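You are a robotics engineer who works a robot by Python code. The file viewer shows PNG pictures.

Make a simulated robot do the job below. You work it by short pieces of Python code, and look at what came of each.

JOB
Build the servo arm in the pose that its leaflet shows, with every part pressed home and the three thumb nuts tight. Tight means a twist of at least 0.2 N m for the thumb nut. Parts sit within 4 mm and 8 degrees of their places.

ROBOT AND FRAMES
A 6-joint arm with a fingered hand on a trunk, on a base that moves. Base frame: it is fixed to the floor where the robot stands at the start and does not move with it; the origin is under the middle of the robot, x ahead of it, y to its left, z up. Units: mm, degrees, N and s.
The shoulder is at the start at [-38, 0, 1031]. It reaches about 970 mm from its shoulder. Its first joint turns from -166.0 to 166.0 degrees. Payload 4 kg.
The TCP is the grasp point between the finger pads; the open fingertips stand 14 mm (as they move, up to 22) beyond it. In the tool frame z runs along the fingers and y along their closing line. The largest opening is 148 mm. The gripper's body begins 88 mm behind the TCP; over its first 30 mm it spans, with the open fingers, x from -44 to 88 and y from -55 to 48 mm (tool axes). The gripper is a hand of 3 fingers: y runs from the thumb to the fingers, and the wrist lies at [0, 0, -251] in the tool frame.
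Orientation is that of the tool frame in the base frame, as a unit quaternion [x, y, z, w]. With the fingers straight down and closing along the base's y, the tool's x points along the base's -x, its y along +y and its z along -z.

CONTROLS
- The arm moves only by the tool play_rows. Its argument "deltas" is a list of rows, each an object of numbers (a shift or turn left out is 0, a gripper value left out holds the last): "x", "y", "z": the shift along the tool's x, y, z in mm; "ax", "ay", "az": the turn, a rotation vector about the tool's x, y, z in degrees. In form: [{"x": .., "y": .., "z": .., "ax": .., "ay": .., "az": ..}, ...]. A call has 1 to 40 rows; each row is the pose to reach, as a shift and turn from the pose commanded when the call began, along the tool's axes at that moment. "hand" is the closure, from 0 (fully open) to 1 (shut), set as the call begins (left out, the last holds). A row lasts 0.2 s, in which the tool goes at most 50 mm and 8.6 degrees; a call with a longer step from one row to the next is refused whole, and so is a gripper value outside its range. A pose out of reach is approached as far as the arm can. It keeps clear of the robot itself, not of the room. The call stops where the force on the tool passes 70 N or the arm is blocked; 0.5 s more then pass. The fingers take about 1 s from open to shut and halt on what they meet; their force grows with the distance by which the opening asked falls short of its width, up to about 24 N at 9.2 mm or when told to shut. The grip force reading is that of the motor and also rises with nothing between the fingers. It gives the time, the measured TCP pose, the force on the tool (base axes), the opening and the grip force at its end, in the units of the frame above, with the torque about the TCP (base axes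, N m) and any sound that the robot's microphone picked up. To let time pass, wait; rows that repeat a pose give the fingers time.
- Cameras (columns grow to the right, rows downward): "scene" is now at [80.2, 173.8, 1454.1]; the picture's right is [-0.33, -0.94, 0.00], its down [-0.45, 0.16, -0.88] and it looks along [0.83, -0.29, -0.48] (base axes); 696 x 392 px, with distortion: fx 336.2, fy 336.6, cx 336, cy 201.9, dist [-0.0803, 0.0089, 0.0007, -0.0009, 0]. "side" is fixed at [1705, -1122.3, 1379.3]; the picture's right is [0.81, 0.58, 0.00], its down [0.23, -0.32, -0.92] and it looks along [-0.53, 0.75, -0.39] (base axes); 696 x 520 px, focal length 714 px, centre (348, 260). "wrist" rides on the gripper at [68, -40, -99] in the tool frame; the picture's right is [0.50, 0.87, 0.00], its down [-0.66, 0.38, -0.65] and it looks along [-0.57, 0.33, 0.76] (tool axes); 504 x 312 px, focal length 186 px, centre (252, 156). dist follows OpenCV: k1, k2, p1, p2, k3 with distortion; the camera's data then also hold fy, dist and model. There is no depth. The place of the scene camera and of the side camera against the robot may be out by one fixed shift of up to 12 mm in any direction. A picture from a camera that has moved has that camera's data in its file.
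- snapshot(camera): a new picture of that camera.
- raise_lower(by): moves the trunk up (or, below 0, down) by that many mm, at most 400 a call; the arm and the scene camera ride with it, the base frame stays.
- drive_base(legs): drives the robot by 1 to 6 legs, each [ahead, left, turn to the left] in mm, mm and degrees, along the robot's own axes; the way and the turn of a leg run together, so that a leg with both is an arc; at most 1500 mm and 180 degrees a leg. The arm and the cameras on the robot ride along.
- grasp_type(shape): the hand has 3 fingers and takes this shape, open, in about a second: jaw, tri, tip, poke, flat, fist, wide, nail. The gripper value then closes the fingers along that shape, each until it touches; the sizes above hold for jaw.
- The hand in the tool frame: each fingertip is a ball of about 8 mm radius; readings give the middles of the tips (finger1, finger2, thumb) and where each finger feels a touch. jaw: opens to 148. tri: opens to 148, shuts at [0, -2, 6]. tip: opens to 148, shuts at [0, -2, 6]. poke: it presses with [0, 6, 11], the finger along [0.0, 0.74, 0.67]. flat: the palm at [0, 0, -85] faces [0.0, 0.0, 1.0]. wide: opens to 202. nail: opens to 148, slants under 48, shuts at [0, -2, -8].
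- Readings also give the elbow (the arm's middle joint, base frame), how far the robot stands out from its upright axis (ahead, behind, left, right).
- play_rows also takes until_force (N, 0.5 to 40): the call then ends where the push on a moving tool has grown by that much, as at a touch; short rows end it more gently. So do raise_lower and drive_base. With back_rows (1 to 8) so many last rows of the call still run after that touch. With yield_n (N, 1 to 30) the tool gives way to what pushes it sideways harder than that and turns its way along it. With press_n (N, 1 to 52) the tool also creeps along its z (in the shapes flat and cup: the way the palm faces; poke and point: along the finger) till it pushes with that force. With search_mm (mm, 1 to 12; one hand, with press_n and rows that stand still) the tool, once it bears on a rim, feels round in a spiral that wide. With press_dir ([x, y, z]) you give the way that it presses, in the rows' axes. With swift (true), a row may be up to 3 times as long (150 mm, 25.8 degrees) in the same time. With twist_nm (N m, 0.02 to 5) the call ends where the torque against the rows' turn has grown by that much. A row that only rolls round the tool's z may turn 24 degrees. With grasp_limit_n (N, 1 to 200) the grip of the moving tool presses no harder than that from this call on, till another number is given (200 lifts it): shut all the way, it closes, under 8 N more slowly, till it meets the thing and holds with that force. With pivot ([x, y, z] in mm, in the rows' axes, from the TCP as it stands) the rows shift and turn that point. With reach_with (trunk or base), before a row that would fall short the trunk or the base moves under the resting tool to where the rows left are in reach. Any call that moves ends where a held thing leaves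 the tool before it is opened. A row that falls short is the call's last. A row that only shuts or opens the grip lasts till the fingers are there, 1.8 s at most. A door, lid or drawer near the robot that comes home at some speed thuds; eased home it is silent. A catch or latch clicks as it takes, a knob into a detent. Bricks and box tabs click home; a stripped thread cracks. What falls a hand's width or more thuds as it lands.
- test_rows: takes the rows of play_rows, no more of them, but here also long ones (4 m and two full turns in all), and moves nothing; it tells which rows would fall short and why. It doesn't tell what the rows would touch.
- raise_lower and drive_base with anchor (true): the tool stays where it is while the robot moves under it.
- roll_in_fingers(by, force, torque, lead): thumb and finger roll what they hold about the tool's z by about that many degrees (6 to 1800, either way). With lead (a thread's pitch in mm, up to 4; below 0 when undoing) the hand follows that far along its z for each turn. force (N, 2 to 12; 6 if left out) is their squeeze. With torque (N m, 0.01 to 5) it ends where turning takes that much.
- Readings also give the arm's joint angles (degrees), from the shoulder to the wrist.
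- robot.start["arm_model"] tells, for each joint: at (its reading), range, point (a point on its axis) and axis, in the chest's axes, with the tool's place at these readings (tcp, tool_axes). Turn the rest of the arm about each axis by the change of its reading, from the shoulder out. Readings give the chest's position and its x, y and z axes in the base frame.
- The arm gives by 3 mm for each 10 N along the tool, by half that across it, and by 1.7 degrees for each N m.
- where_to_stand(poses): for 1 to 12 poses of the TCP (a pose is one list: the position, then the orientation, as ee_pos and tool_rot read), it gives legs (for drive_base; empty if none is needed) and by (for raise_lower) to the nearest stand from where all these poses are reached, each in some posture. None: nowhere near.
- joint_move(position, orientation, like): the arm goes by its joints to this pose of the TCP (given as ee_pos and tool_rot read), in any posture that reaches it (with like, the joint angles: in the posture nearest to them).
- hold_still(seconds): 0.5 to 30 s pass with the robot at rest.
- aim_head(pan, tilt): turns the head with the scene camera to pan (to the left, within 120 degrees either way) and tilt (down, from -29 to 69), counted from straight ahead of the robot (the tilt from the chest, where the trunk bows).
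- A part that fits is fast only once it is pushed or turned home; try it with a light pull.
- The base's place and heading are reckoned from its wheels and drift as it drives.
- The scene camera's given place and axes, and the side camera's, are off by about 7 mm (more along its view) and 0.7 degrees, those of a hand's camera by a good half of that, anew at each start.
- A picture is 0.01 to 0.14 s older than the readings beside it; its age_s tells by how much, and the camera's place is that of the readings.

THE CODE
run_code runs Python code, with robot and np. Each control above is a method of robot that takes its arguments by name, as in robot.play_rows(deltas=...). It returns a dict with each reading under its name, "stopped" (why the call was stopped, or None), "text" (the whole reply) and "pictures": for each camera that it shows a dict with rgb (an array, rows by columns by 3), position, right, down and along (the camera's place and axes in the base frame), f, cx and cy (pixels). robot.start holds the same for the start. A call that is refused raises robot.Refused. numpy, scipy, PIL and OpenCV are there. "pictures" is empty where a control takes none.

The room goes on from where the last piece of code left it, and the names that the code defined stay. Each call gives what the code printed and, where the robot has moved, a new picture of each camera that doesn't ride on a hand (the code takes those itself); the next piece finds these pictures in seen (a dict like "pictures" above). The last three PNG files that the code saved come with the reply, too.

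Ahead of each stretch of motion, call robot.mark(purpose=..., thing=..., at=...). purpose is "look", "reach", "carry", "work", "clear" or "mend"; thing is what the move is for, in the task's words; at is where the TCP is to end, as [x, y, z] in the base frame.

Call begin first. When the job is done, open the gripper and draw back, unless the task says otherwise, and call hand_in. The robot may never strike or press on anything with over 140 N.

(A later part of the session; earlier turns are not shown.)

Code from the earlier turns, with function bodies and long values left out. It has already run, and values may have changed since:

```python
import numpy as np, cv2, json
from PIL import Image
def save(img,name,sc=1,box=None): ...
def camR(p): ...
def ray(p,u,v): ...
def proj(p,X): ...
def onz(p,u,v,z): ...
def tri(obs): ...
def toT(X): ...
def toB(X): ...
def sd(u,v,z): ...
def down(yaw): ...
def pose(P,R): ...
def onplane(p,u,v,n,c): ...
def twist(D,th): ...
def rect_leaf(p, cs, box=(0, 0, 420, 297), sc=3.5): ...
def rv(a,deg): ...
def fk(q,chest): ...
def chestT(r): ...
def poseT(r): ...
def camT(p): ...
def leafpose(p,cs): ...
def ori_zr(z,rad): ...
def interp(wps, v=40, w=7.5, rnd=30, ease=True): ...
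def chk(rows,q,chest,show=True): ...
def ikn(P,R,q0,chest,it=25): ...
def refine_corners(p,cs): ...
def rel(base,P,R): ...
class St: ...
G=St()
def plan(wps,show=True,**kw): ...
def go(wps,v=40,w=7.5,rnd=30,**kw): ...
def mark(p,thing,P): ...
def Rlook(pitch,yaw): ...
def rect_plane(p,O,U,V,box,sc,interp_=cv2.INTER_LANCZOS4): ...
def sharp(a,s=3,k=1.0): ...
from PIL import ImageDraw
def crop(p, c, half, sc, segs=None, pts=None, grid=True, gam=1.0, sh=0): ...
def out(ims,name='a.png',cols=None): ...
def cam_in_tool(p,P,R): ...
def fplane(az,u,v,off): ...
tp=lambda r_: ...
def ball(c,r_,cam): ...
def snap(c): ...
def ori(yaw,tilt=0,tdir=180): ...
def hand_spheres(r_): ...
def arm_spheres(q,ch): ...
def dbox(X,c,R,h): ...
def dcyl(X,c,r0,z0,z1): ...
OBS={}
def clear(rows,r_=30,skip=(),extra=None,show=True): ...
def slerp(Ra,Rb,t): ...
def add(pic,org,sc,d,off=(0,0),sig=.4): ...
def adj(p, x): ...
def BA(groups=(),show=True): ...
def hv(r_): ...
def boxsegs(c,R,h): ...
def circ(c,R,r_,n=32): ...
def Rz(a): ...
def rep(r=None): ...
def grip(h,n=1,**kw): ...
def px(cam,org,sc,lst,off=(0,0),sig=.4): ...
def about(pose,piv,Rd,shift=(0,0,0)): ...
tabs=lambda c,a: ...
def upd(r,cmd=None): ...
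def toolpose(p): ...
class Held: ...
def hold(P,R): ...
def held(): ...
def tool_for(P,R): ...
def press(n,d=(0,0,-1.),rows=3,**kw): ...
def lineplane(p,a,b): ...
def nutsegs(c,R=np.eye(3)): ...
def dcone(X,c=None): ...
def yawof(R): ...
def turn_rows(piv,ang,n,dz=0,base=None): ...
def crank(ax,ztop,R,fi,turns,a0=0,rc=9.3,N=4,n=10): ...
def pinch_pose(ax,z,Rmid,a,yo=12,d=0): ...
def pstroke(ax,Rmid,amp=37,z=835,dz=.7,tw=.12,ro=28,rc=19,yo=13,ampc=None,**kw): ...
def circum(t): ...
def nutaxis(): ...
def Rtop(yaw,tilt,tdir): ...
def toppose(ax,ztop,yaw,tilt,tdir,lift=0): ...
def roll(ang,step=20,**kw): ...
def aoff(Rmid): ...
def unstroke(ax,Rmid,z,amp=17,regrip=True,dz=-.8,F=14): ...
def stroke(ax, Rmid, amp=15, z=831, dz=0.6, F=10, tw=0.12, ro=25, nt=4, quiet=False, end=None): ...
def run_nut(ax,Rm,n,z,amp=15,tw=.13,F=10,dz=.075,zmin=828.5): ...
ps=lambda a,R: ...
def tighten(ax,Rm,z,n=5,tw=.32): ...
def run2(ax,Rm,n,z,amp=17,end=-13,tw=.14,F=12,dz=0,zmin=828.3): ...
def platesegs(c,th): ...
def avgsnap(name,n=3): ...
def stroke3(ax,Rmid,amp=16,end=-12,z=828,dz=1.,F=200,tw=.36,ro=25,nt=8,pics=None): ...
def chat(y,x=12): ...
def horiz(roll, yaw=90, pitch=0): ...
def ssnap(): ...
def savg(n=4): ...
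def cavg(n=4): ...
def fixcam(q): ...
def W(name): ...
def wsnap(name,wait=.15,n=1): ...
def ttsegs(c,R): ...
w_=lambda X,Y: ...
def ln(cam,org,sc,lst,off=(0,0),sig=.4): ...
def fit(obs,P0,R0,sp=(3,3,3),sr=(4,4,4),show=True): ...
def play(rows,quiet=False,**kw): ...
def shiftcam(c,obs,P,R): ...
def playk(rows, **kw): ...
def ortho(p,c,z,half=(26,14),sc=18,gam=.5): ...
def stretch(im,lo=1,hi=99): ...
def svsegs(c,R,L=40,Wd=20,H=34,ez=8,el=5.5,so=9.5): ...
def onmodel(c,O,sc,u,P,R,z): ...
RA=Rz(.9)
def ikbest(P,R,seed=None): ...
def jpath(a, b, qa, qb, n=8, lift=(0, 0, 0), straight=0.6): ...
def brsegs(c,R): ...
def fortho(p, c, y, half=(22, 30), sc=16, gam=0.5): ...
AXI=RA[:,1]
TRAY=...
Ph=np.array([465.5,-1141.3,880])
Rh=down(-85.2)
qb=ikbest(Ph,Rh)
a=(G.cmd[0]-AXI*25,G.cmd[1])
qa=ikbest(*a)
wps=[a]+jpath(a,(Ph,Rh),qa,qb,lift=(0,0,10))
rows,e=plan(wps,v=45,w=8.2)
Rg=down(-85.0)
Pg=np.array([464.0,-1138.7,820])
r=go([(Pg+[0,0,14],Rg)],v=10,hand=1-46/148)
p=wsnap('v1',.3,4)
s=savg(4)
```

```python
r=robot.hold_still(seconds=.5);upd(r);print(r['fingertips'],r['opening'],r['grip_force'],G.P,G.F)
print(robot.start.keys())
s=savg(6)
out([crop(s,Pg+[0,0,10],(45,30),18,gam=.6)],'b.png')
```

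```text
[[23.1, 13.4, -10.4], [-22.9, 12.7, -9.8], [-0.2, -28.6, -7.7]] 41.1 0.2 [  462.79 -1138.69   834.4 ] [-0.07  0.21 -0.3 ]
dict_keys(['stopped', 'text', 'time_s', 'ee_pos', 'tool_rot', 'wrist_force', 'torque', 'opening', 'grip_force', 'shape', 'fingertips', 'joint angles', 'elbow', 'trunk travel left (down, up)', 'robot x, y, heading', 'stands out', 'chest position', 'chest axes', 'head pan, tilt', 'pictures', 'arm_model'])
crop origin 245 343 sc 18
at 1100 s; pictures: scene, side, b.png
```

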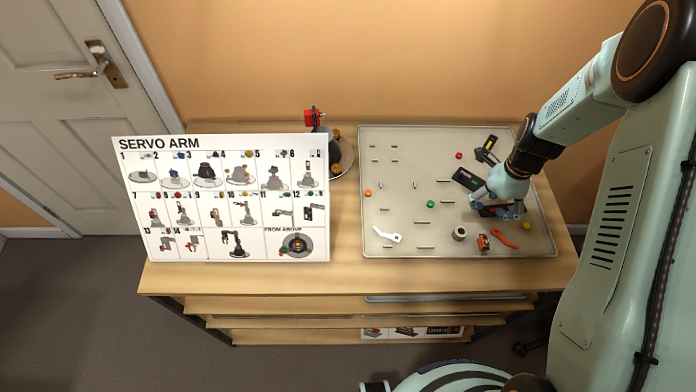

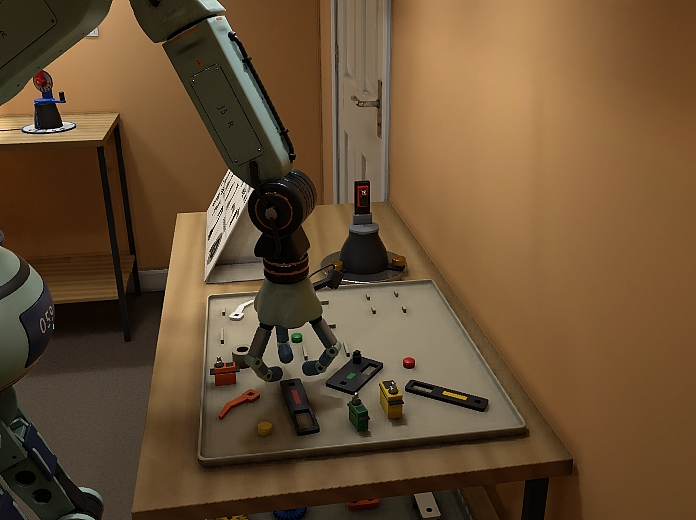

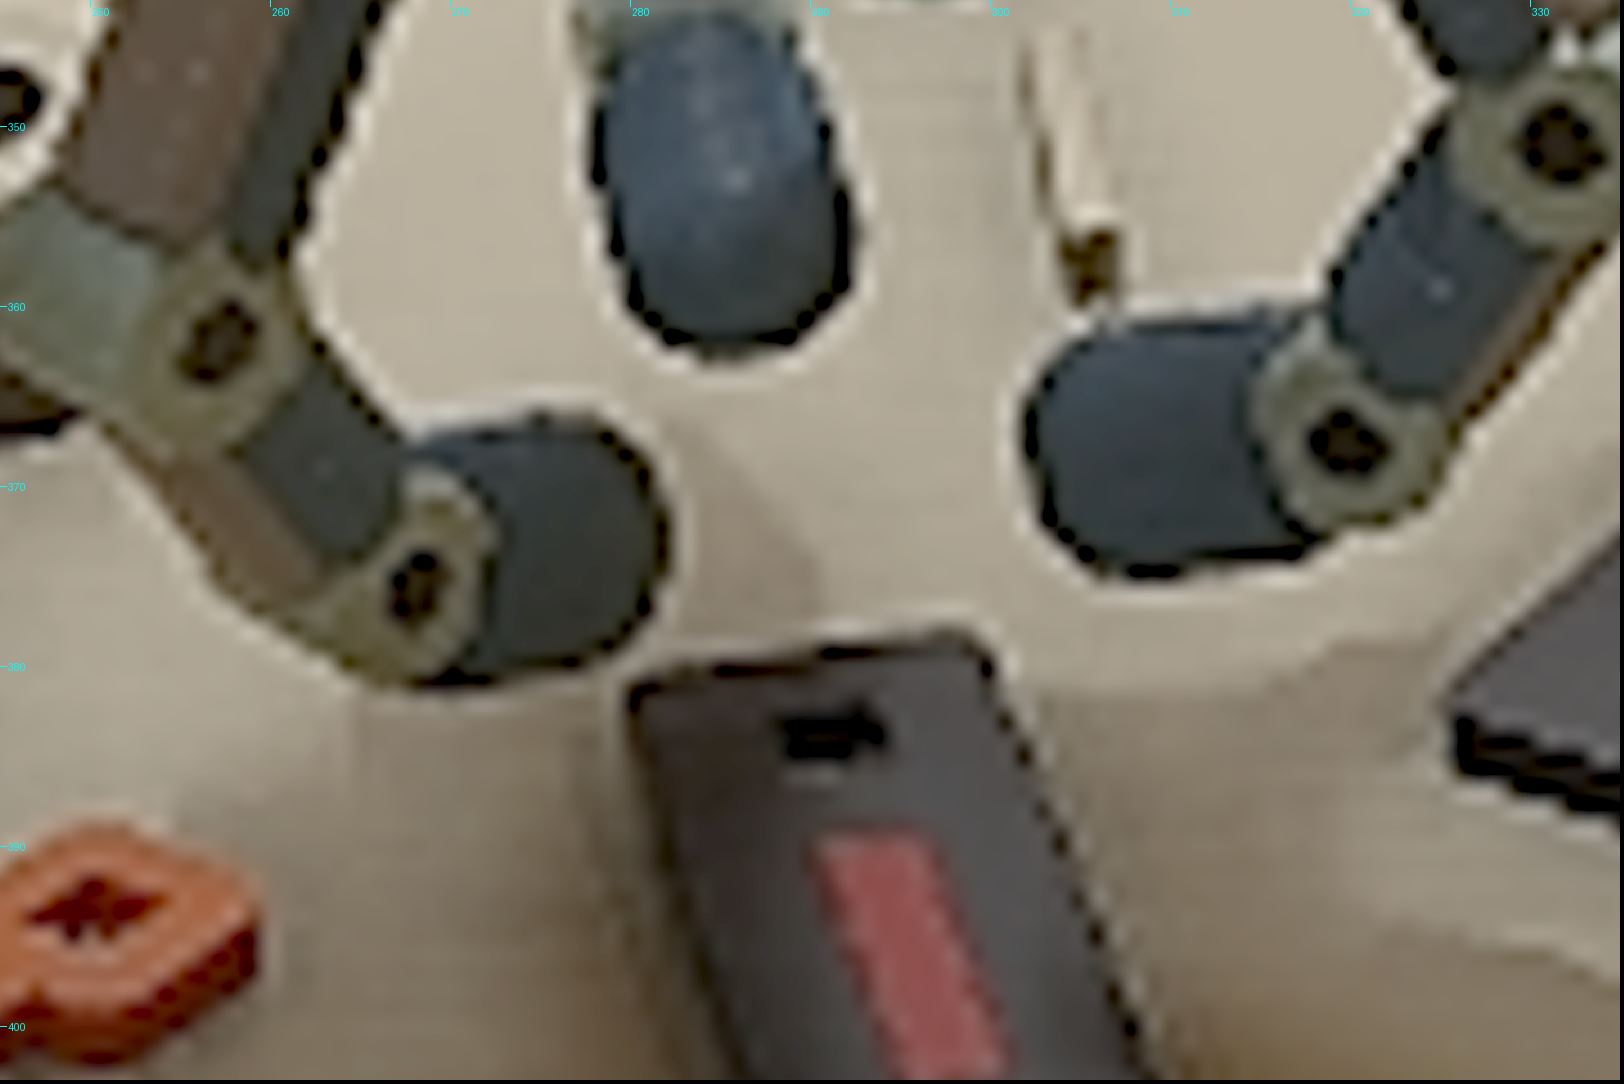

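```python
def linksegs(c,R,u0=-14,u1=110,hw=14,lab=(14.5,51.5,5.2),win=(62.5,103.5,10.5),th=5,hole=4.2):
    # c: hole centre on the front face; R: x along the link, z out of the front face
    def rc(a,b,h,z=0): return np.array([c+R@[u,v,z] for u,v in [(a,-h),(b,-h),(b,h),(a,h),(a,-h)]])
    return [rc(u0,u1,hw),rc(-hole,hole,hole),rc(*lab),rc(*win),(rc(u0,u1,hw,-th),(0,120,255))]
p=wsnap('v1',.1,4)
cL=np.array([463.7,-1135.3,809.8]);RL=Rz(-85)
out([crop(p,(285,145),(85,55),10,gam=.6,segs=linksegs(cL,RL))],'a.png')
out([ortho(p,(465,-1145),809.8,(25,30),16)],'b.png')
```

```text
crop origin 200 90 sc 10
at 1100 s; pictures: a.png, b.png
```

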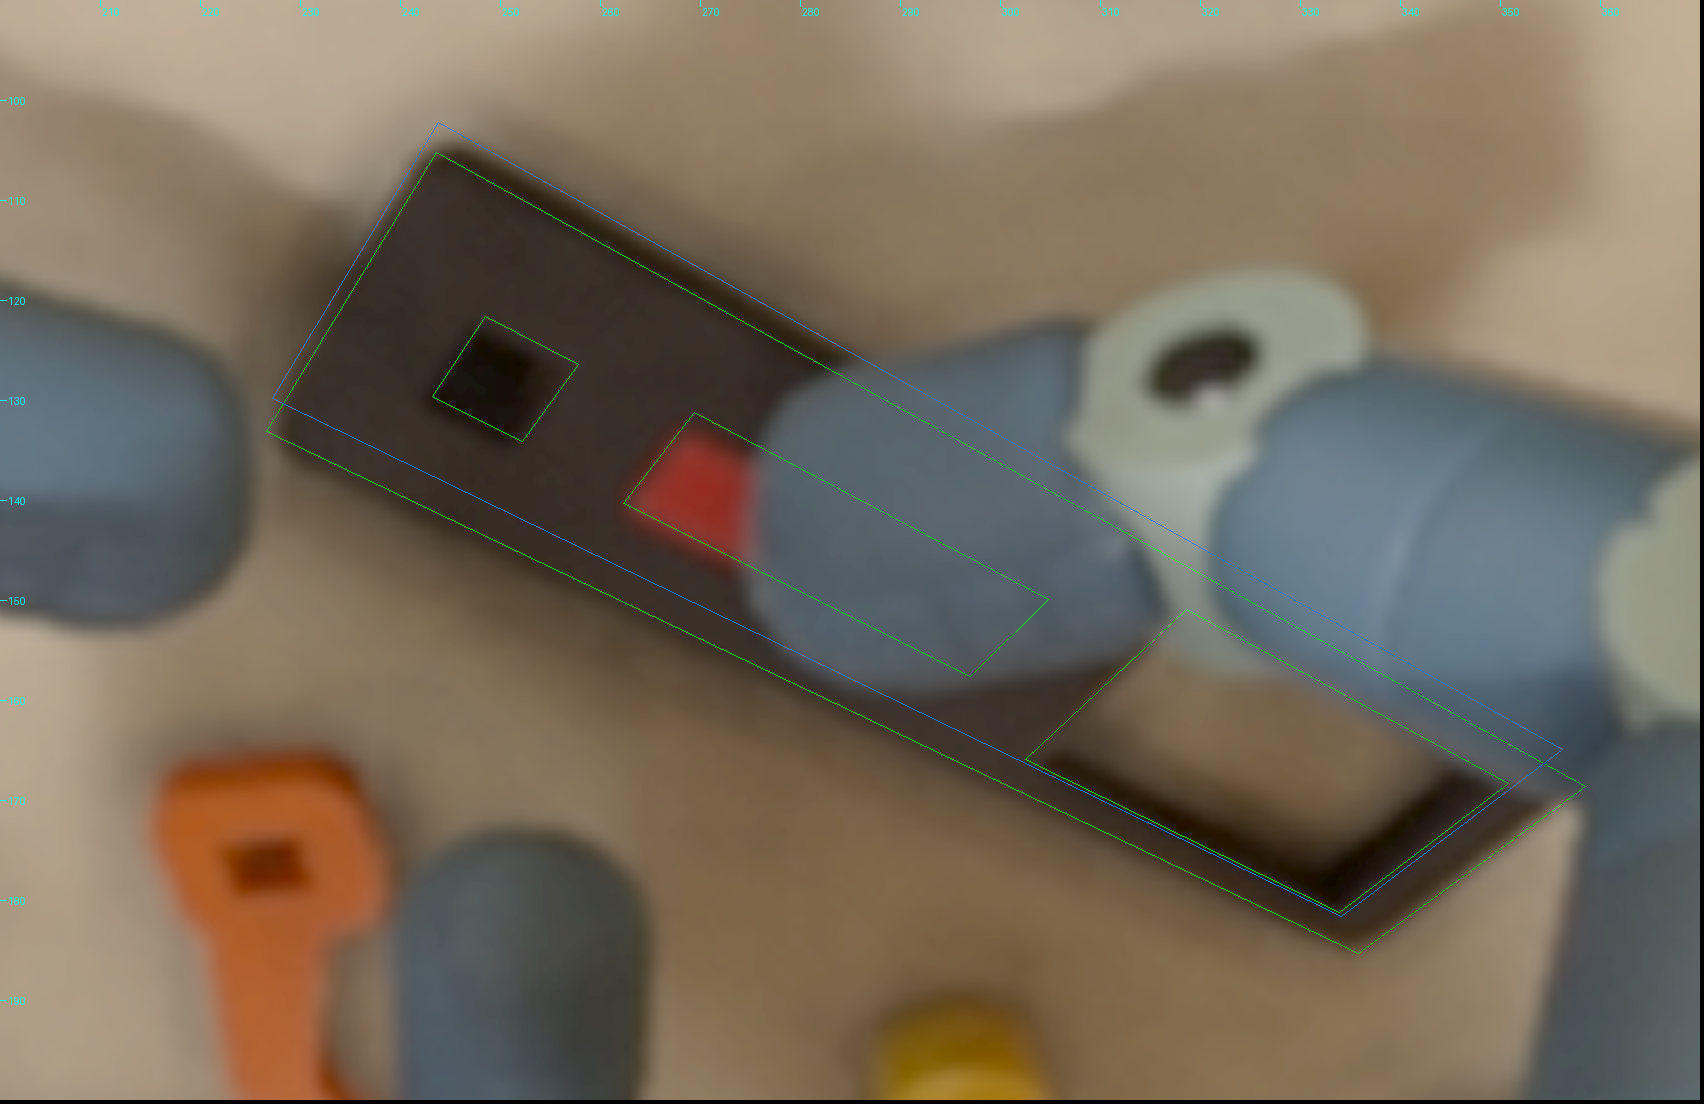

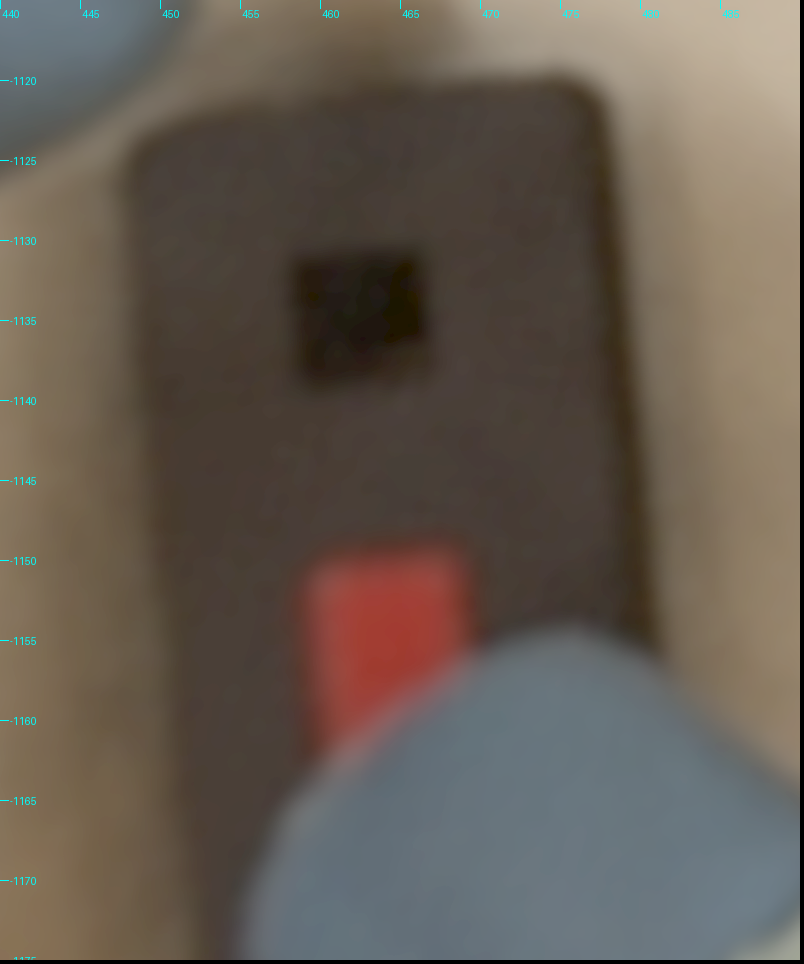

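```python
d=RL[:,0];Pg=G.cmd[0]+1.4*d;Pg[2]=818
r=playk(interp([G.cmd,(Pg,Rg)],v=6)+[(Pg,Rg)]*2,hand=1-53/148);print(r['fingertips'])
p=wsnap('v2',.3,3);s=savg(4)
out([crop(p,(260,150),(85,55),10,gam=.6,segs=linksegs(cL,RL))],'a.png')
out([crop(s,Pg,(45,30),16,gam=.6)],'b.png')
```

```text
t=1101.4 P=[  464.3 -1139.8   816.9] err=[ 1.4  0.3 -1.1] [-0.4  0.   0.1] F=[-0.2 -0.1 -0.3] Tq=[-0.01 -0.06  0.01] open=51.3 gf=0.0 q=[ 20.  47. 103.   3.  25.  62.] | mean force: [0.24, -0.13, -0.03]
[[29.2, 17.2, -4.8], [-30.2, 17.1, -5.2], [0.3, -33.4, -5.0]]
crop origin 175 95 sc 10
crop origin 245 351 sc 16
at 1101 s; pictures: scene, side, a.png, b.png
```

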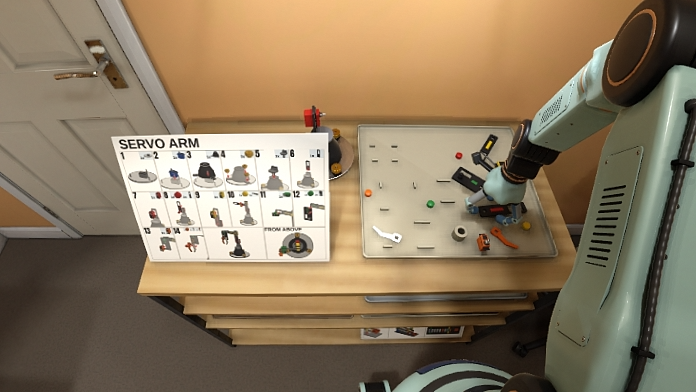

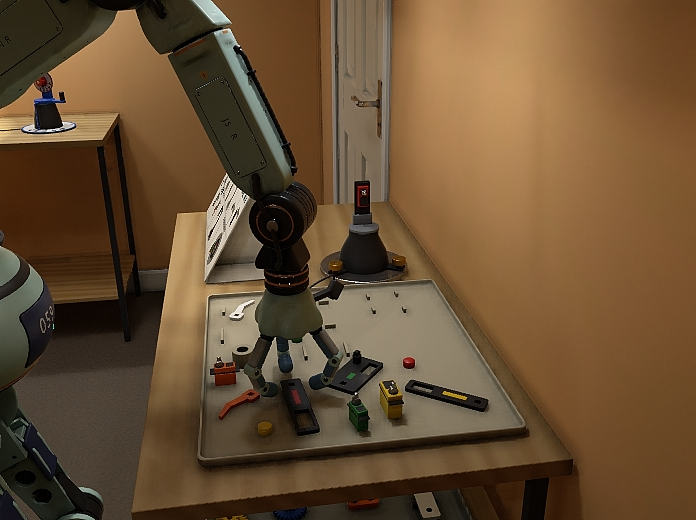

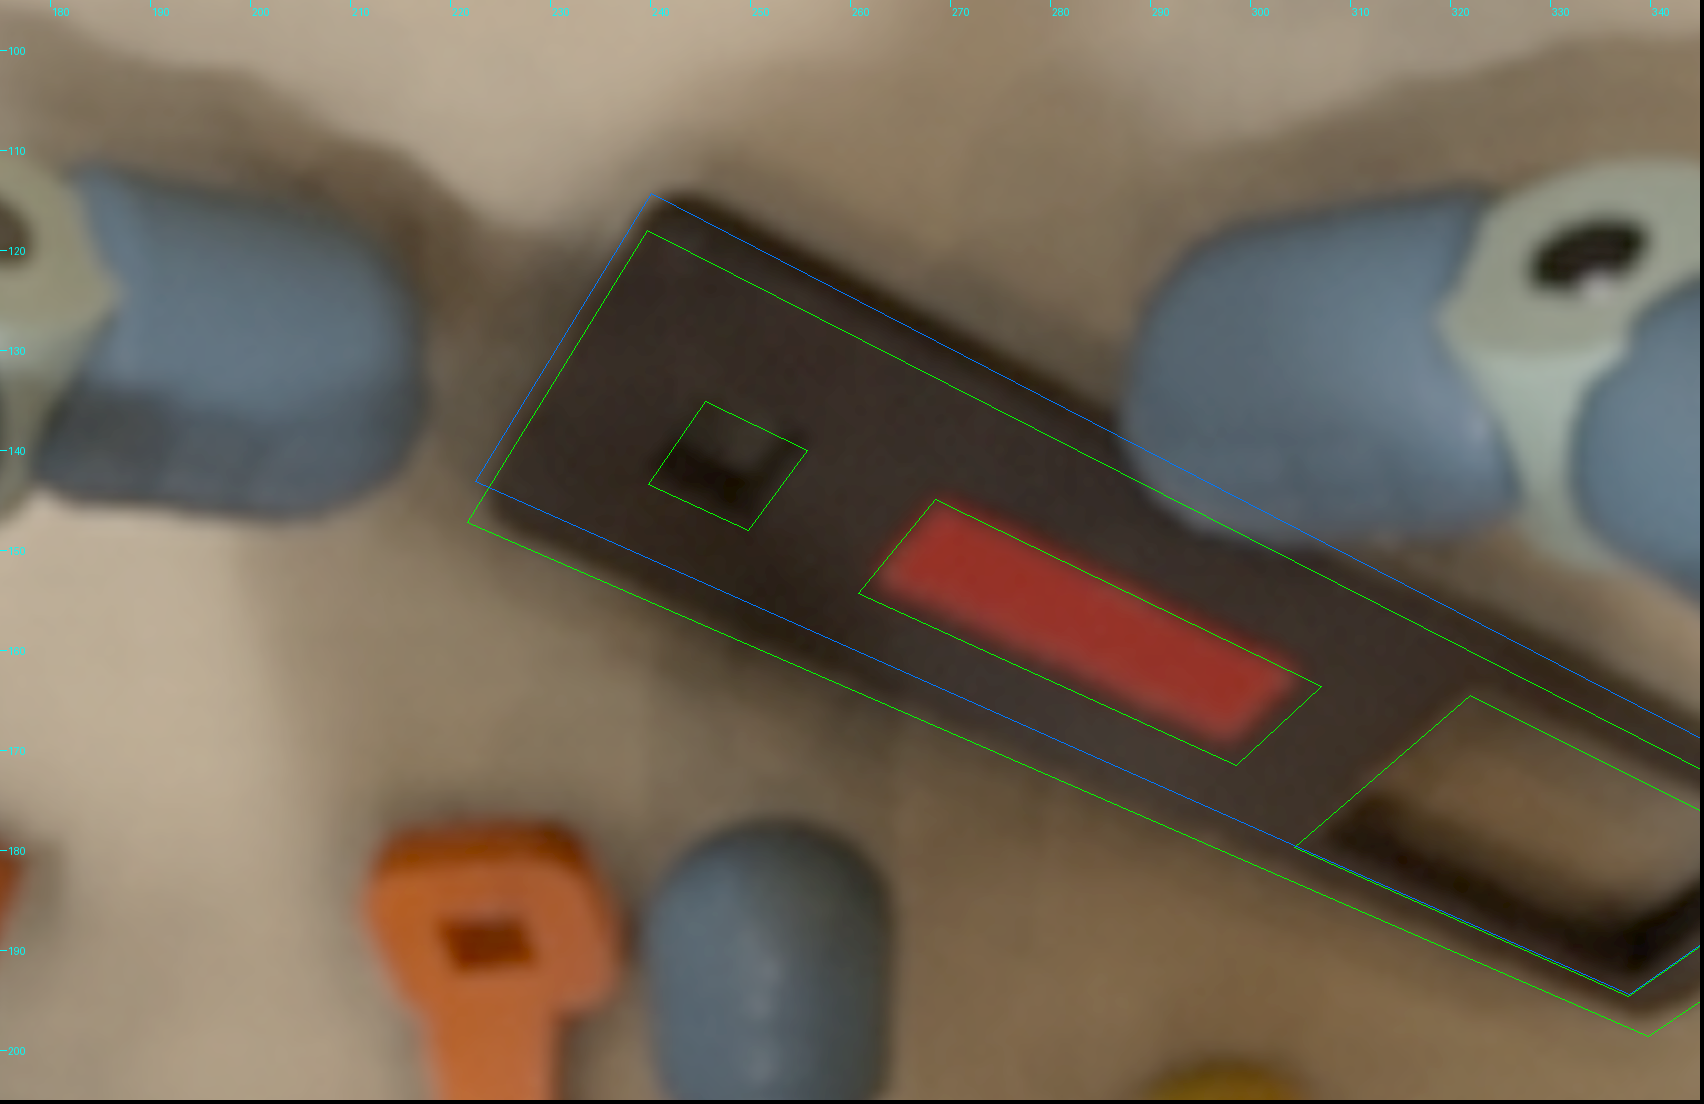

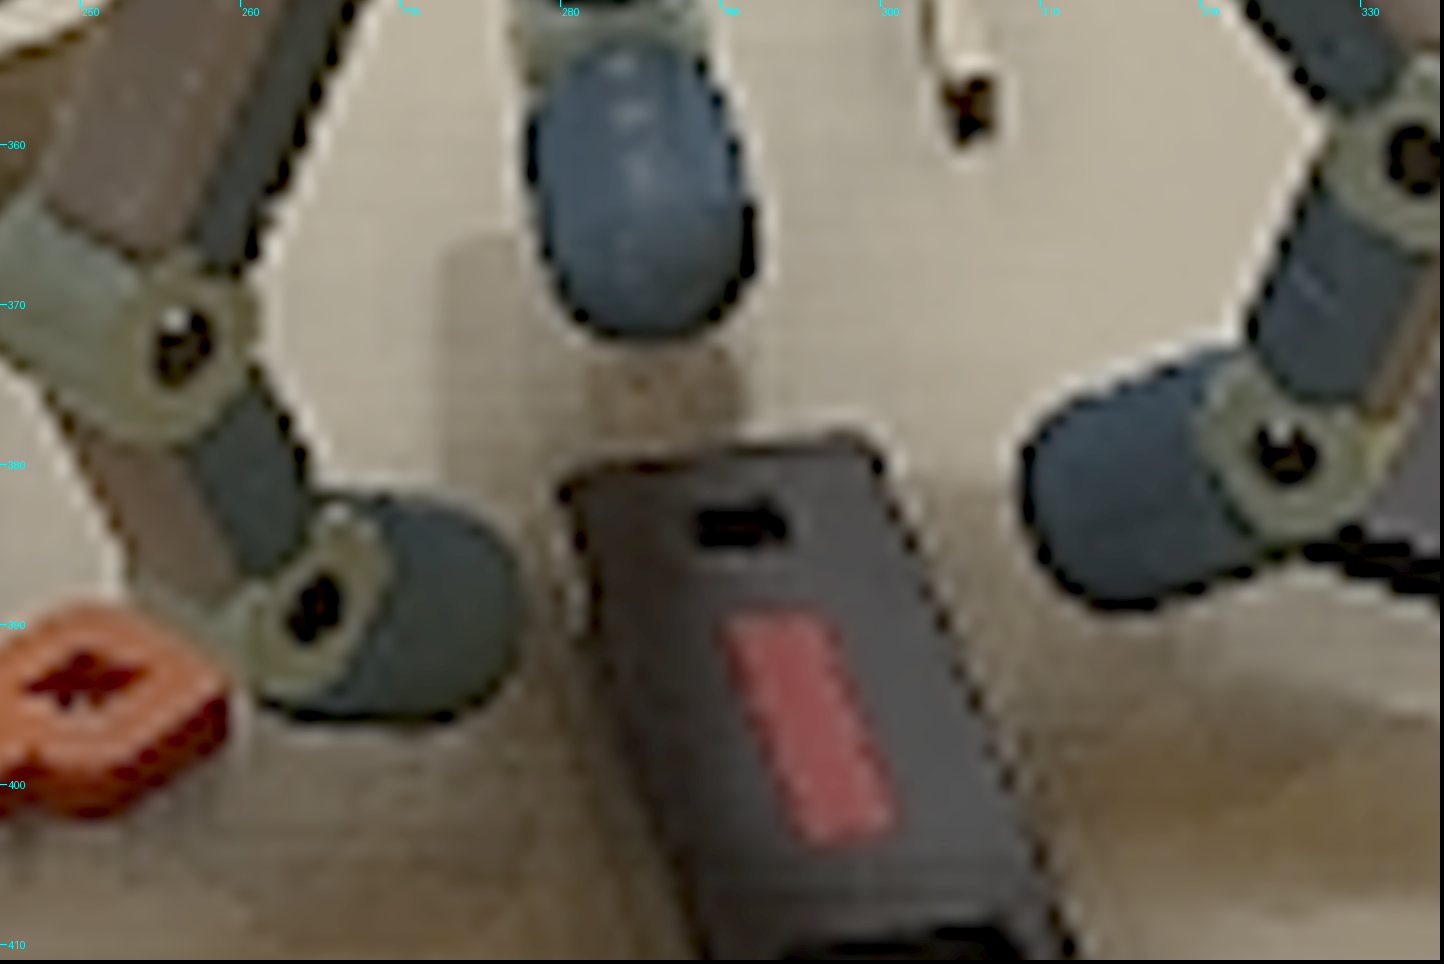

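```python
def ortho2(p,c,z,half,sc,segs=(),gam=.6):
    im=Image.fromarray(ortho(p,c,z,half,sc,gam));d=ImageDraw.Draw(im)
    for sg in segs:
        col=(0,255,0)
        if isinstance(sg,tuple): sg,col=sg
        d.line([((q[0]-c[0]+half[0])*sc,(c[1]+half[1]-q[1])*sc) for q in sg],fill=col)
    return np.array(im)
def foot(P,R,r0,r1=None):
    o=[]
    for a in (30,150,-90):
        u=R@np.array([np.cos(np.radians(a)),np.sin(np.radians(a)),0])
        o.append(circ(P+u*r0,np.eye(3),9))
        if r1:o.append((circ(P+u*r1,np.eye(3),10),(255,255,0)))
    return o
out([ortho2(W('v0'),(470,-1150),809.8,(100,70),8,foot(G.P,G.R,34,50))],'a.png')
p2=W('v2');s=savg(4)
# distal joints of finger 1 and 2
print('j1',[G.R.T@(tri([(p2,175+1587/10,95+255/10),(s,245+1285/16,351+455/16)])[0]-G.P)])
```

```text
j1 [array([46.17, 23.75, -8.96])]
at 1101 s; pictures: a.png
```

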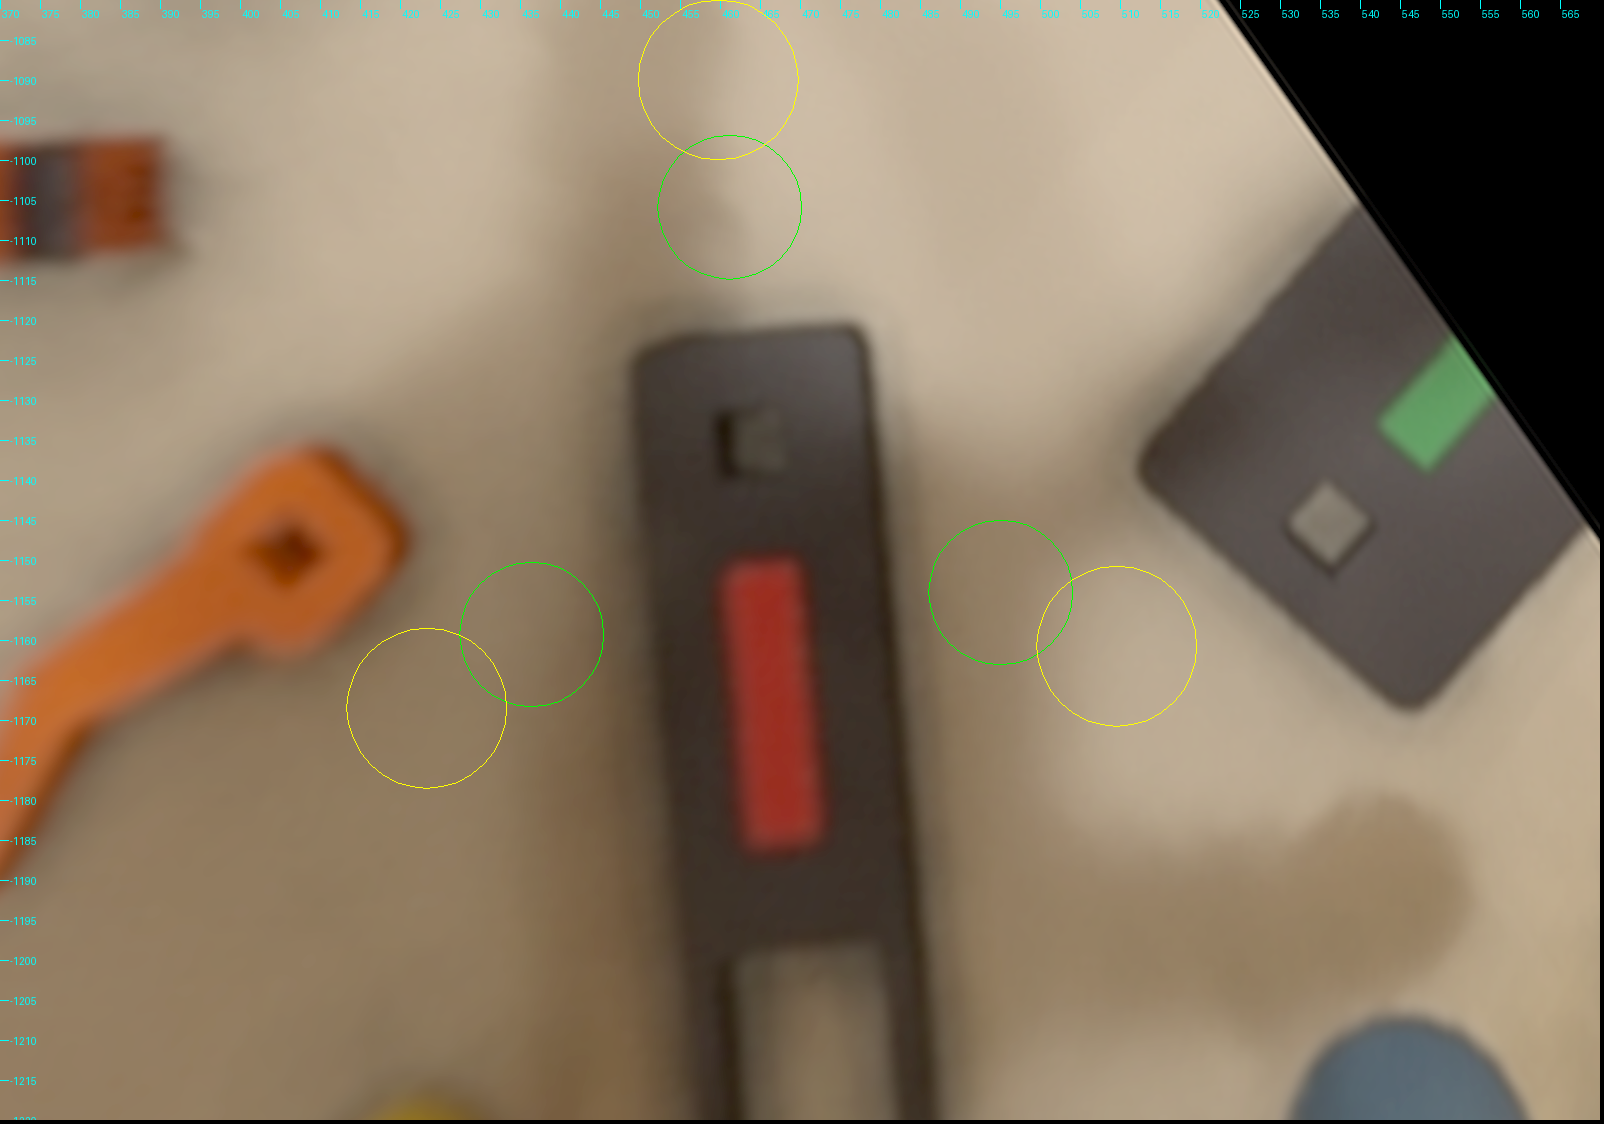

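```python
P0=G.cmd[0].copy()
rows=[(P0-[0,0,k],Rg) for k in (0.5,1,2,3,4.5,6,7.5,9,10.5,12,13.5,15,16)]
r=play(rows,hand=1-49/148,until_force=2.5);print(r['fingertips'],r['stopped']);print(r['text'][-500:])
p=wsnap('v3',.3,3);s=savg(4)
out([crop(p,(260,155),(85,55),10,gam=.6,segs=linksegs(cL,RL))],'a.png')
out([crop(s,[464,-1140,812],(45,30),16,gam=.6)],'b.png')
```

```text
t=1104.4 P=[  463.3 -1140.1   804.6] err=[0. 0. 0.] [0. 0. 0.] F=[0.7 0.4 0.6] Tq=[-0.01  0.01 -0.02] open=48.7 gf=0.0 q=[ 20.  49. 103.   3.  24.  62.] | stopped in row 13: the force on the tool changed by as much as was asked; the commanded pose now lies on the row's line, as far along as the tool got
[[27.8, 15.2, -8.1], [-28.5, 16.5, -7.9], [0.0, -31.9, -8.2]] stopped in row 13: the force on the tool changed by as much as was asked; the commanded pose now lies on the row's line, as far along as the tool got
low a turn about the tool's z of: [110.0, -230.0]
trunk travel left (down, up): [-311.0, 6.0]
robot x, y, heading: [687.9, -673.1, 44.7]
stands out: [548.0, 260.0, 335.0, 260.0]
chest position: [661.2, -699.4, 1166.3]
chest axes: [[0.71, 0.6997, -0.0794], [-0.7019, 0.7122, 0.0], [0.0566, 0.0558, 0.9968]]
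head pan, tilt: [-0.1, 58.0]
stops so far: 2
stopped in row 13: the force on the tool changed by as much as was asked; the commanded pose now lies on the row's line, as far along as the tool got
crop origin 175 100 sc 10
crop origin 246 354 sc 16
at 1104 s; pictures: scene, side, a.png, b.png
```

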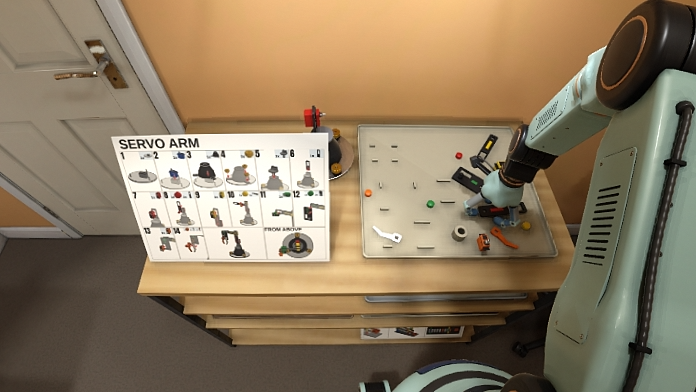

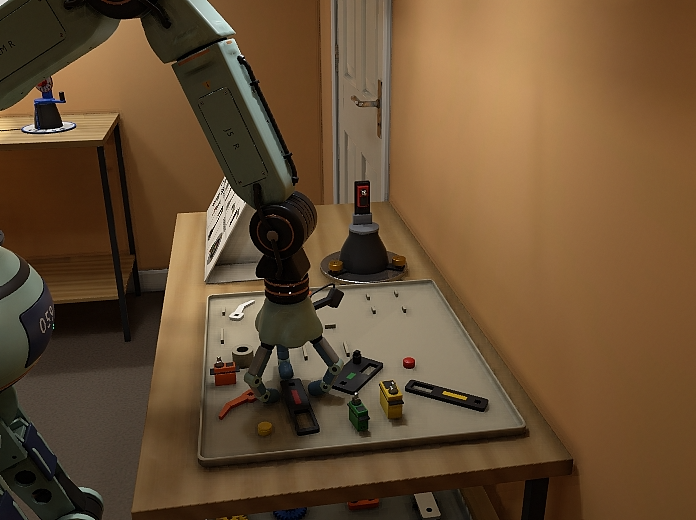

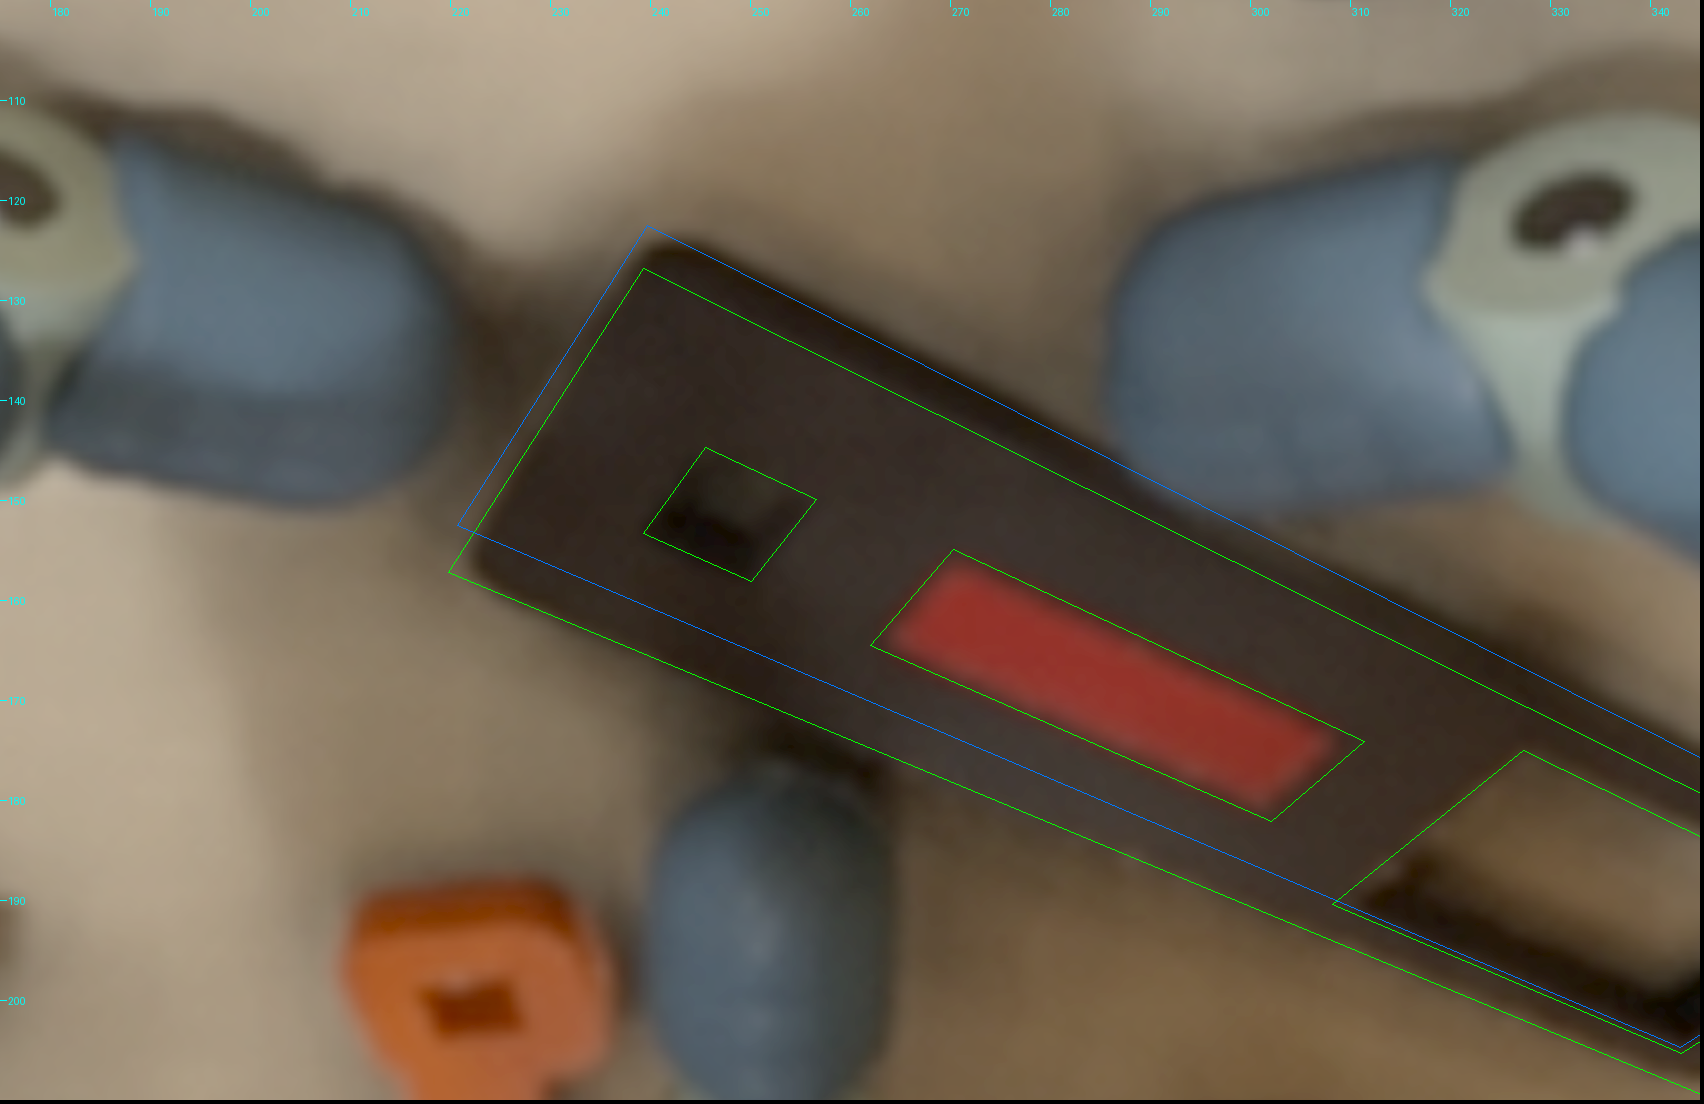

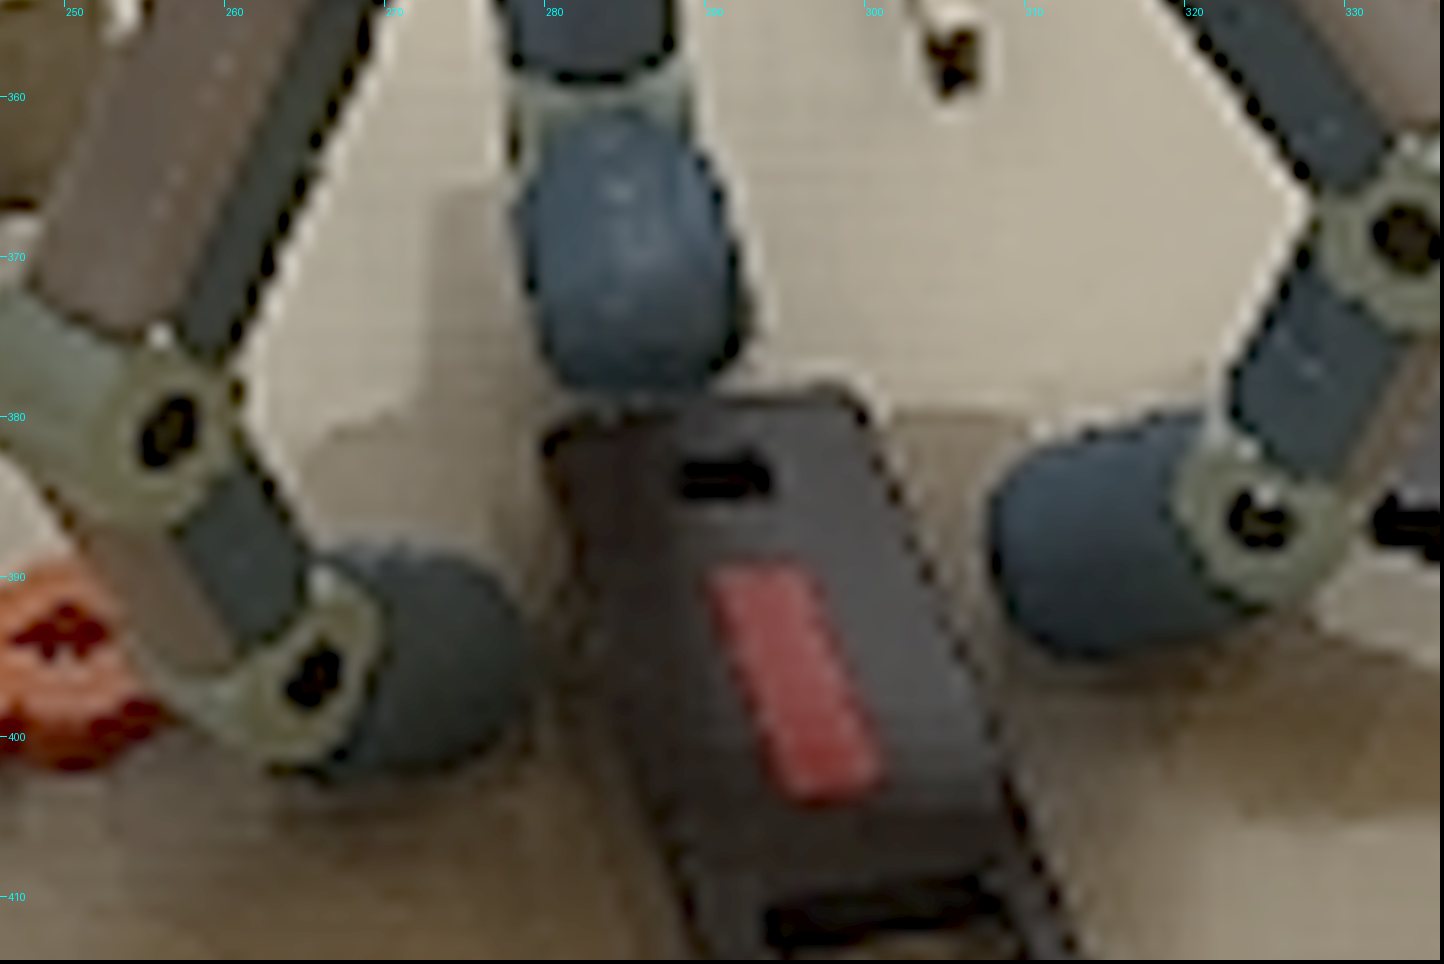

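```python
r=play([G.cmd]*2,press_n=3)
r=play([G.cmd]*4,hand=1.0,grasp_limit_n=5,press_n=3);print(r['fingertips']);print(r['text'][:600])
p=wsnap('v4',.3,3);s=savg(4)
out([crop(p,(260,155),(85,55),10,gam=.6,segs=linksegs(cL,RL))],'a.png')
out([crop(s,[464,-1140,812],(45,30),16,gam=.6)],'b.png')
```

```text
t=1105.3 P=[  463.2 -1140.1   804.4] err=[0. 0. 0.] [0. 0. 0.] F=[0.  0.6 2.5] Tq=[-0.01  0.03 -0.02] open=48.7 gf=0.0 q=[ 20.  49. 103.   3.  24.  62.] | mean force: [-0.23, -0.05, 2.17] | touch: [-, [-25.7, 13.6, -0.4], [0.0, -27.5, 0.1]]
t=1106.5 P=[  462.2 -1139.5   805.1] err=[0. 0. 0.] [0. 0. 0.] F=[-0.1 -0.6  1.9] Tq=[ 0.04 -0.01 -0.01] open=33.7 gf=5.3 q=[ 20.  49. 103.   3.  24.  62.] | mean force: [0.06, -0.29, 2.62] | touch: [[15.0, 12.5, -1.4], [-14.9, 12.3, -1.7], [0.4, -18.1, -7.5]]
[[21.3, 10.8, -7.8], [-21.3, 12.4, -8.4], [0.1, -24.5, -9.5]]
time_s: 1106.5
ee_pos: [1135.1, -473.0, 805.1]
tool_rot: [0.905, 0.426, 0.001, 0.003]
wrist_force: [0.4, -0.5, 1.9]
mean force: [0.06, -0.29, 2.62]
torque: [0.04, 0.02, -0.01]
opening: 33.7
grip_force: 5.3
shape: nail
fingertips: [[21.3, 10.8, -7.8], [-21.3, 12.4, -8.4], [0.1, -24.5, -9.5]]
touch: [[15.0, 12.5, -1.4], [-14.9, 12.3, -1.7], [0.4, -18.1, -7.5]]
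joint angles: [19.7, 49.2, 0.0, 102.9, 3.2, 23.5, 61.5]
elbow: [972.9, -540.9, 1359.1]
joints allow a turn about the tool's z of: [110.0, -230.0]
trunk travel left (down, up): [-311.0, 6.0]
robot x, y, heading: [687.9, -673.1, 44.7]
stands
crop origin 175 100 sc 10
crop origin 246 354 sc 16
at 1107 s; pictures: scene, side, a.png, b.png
```

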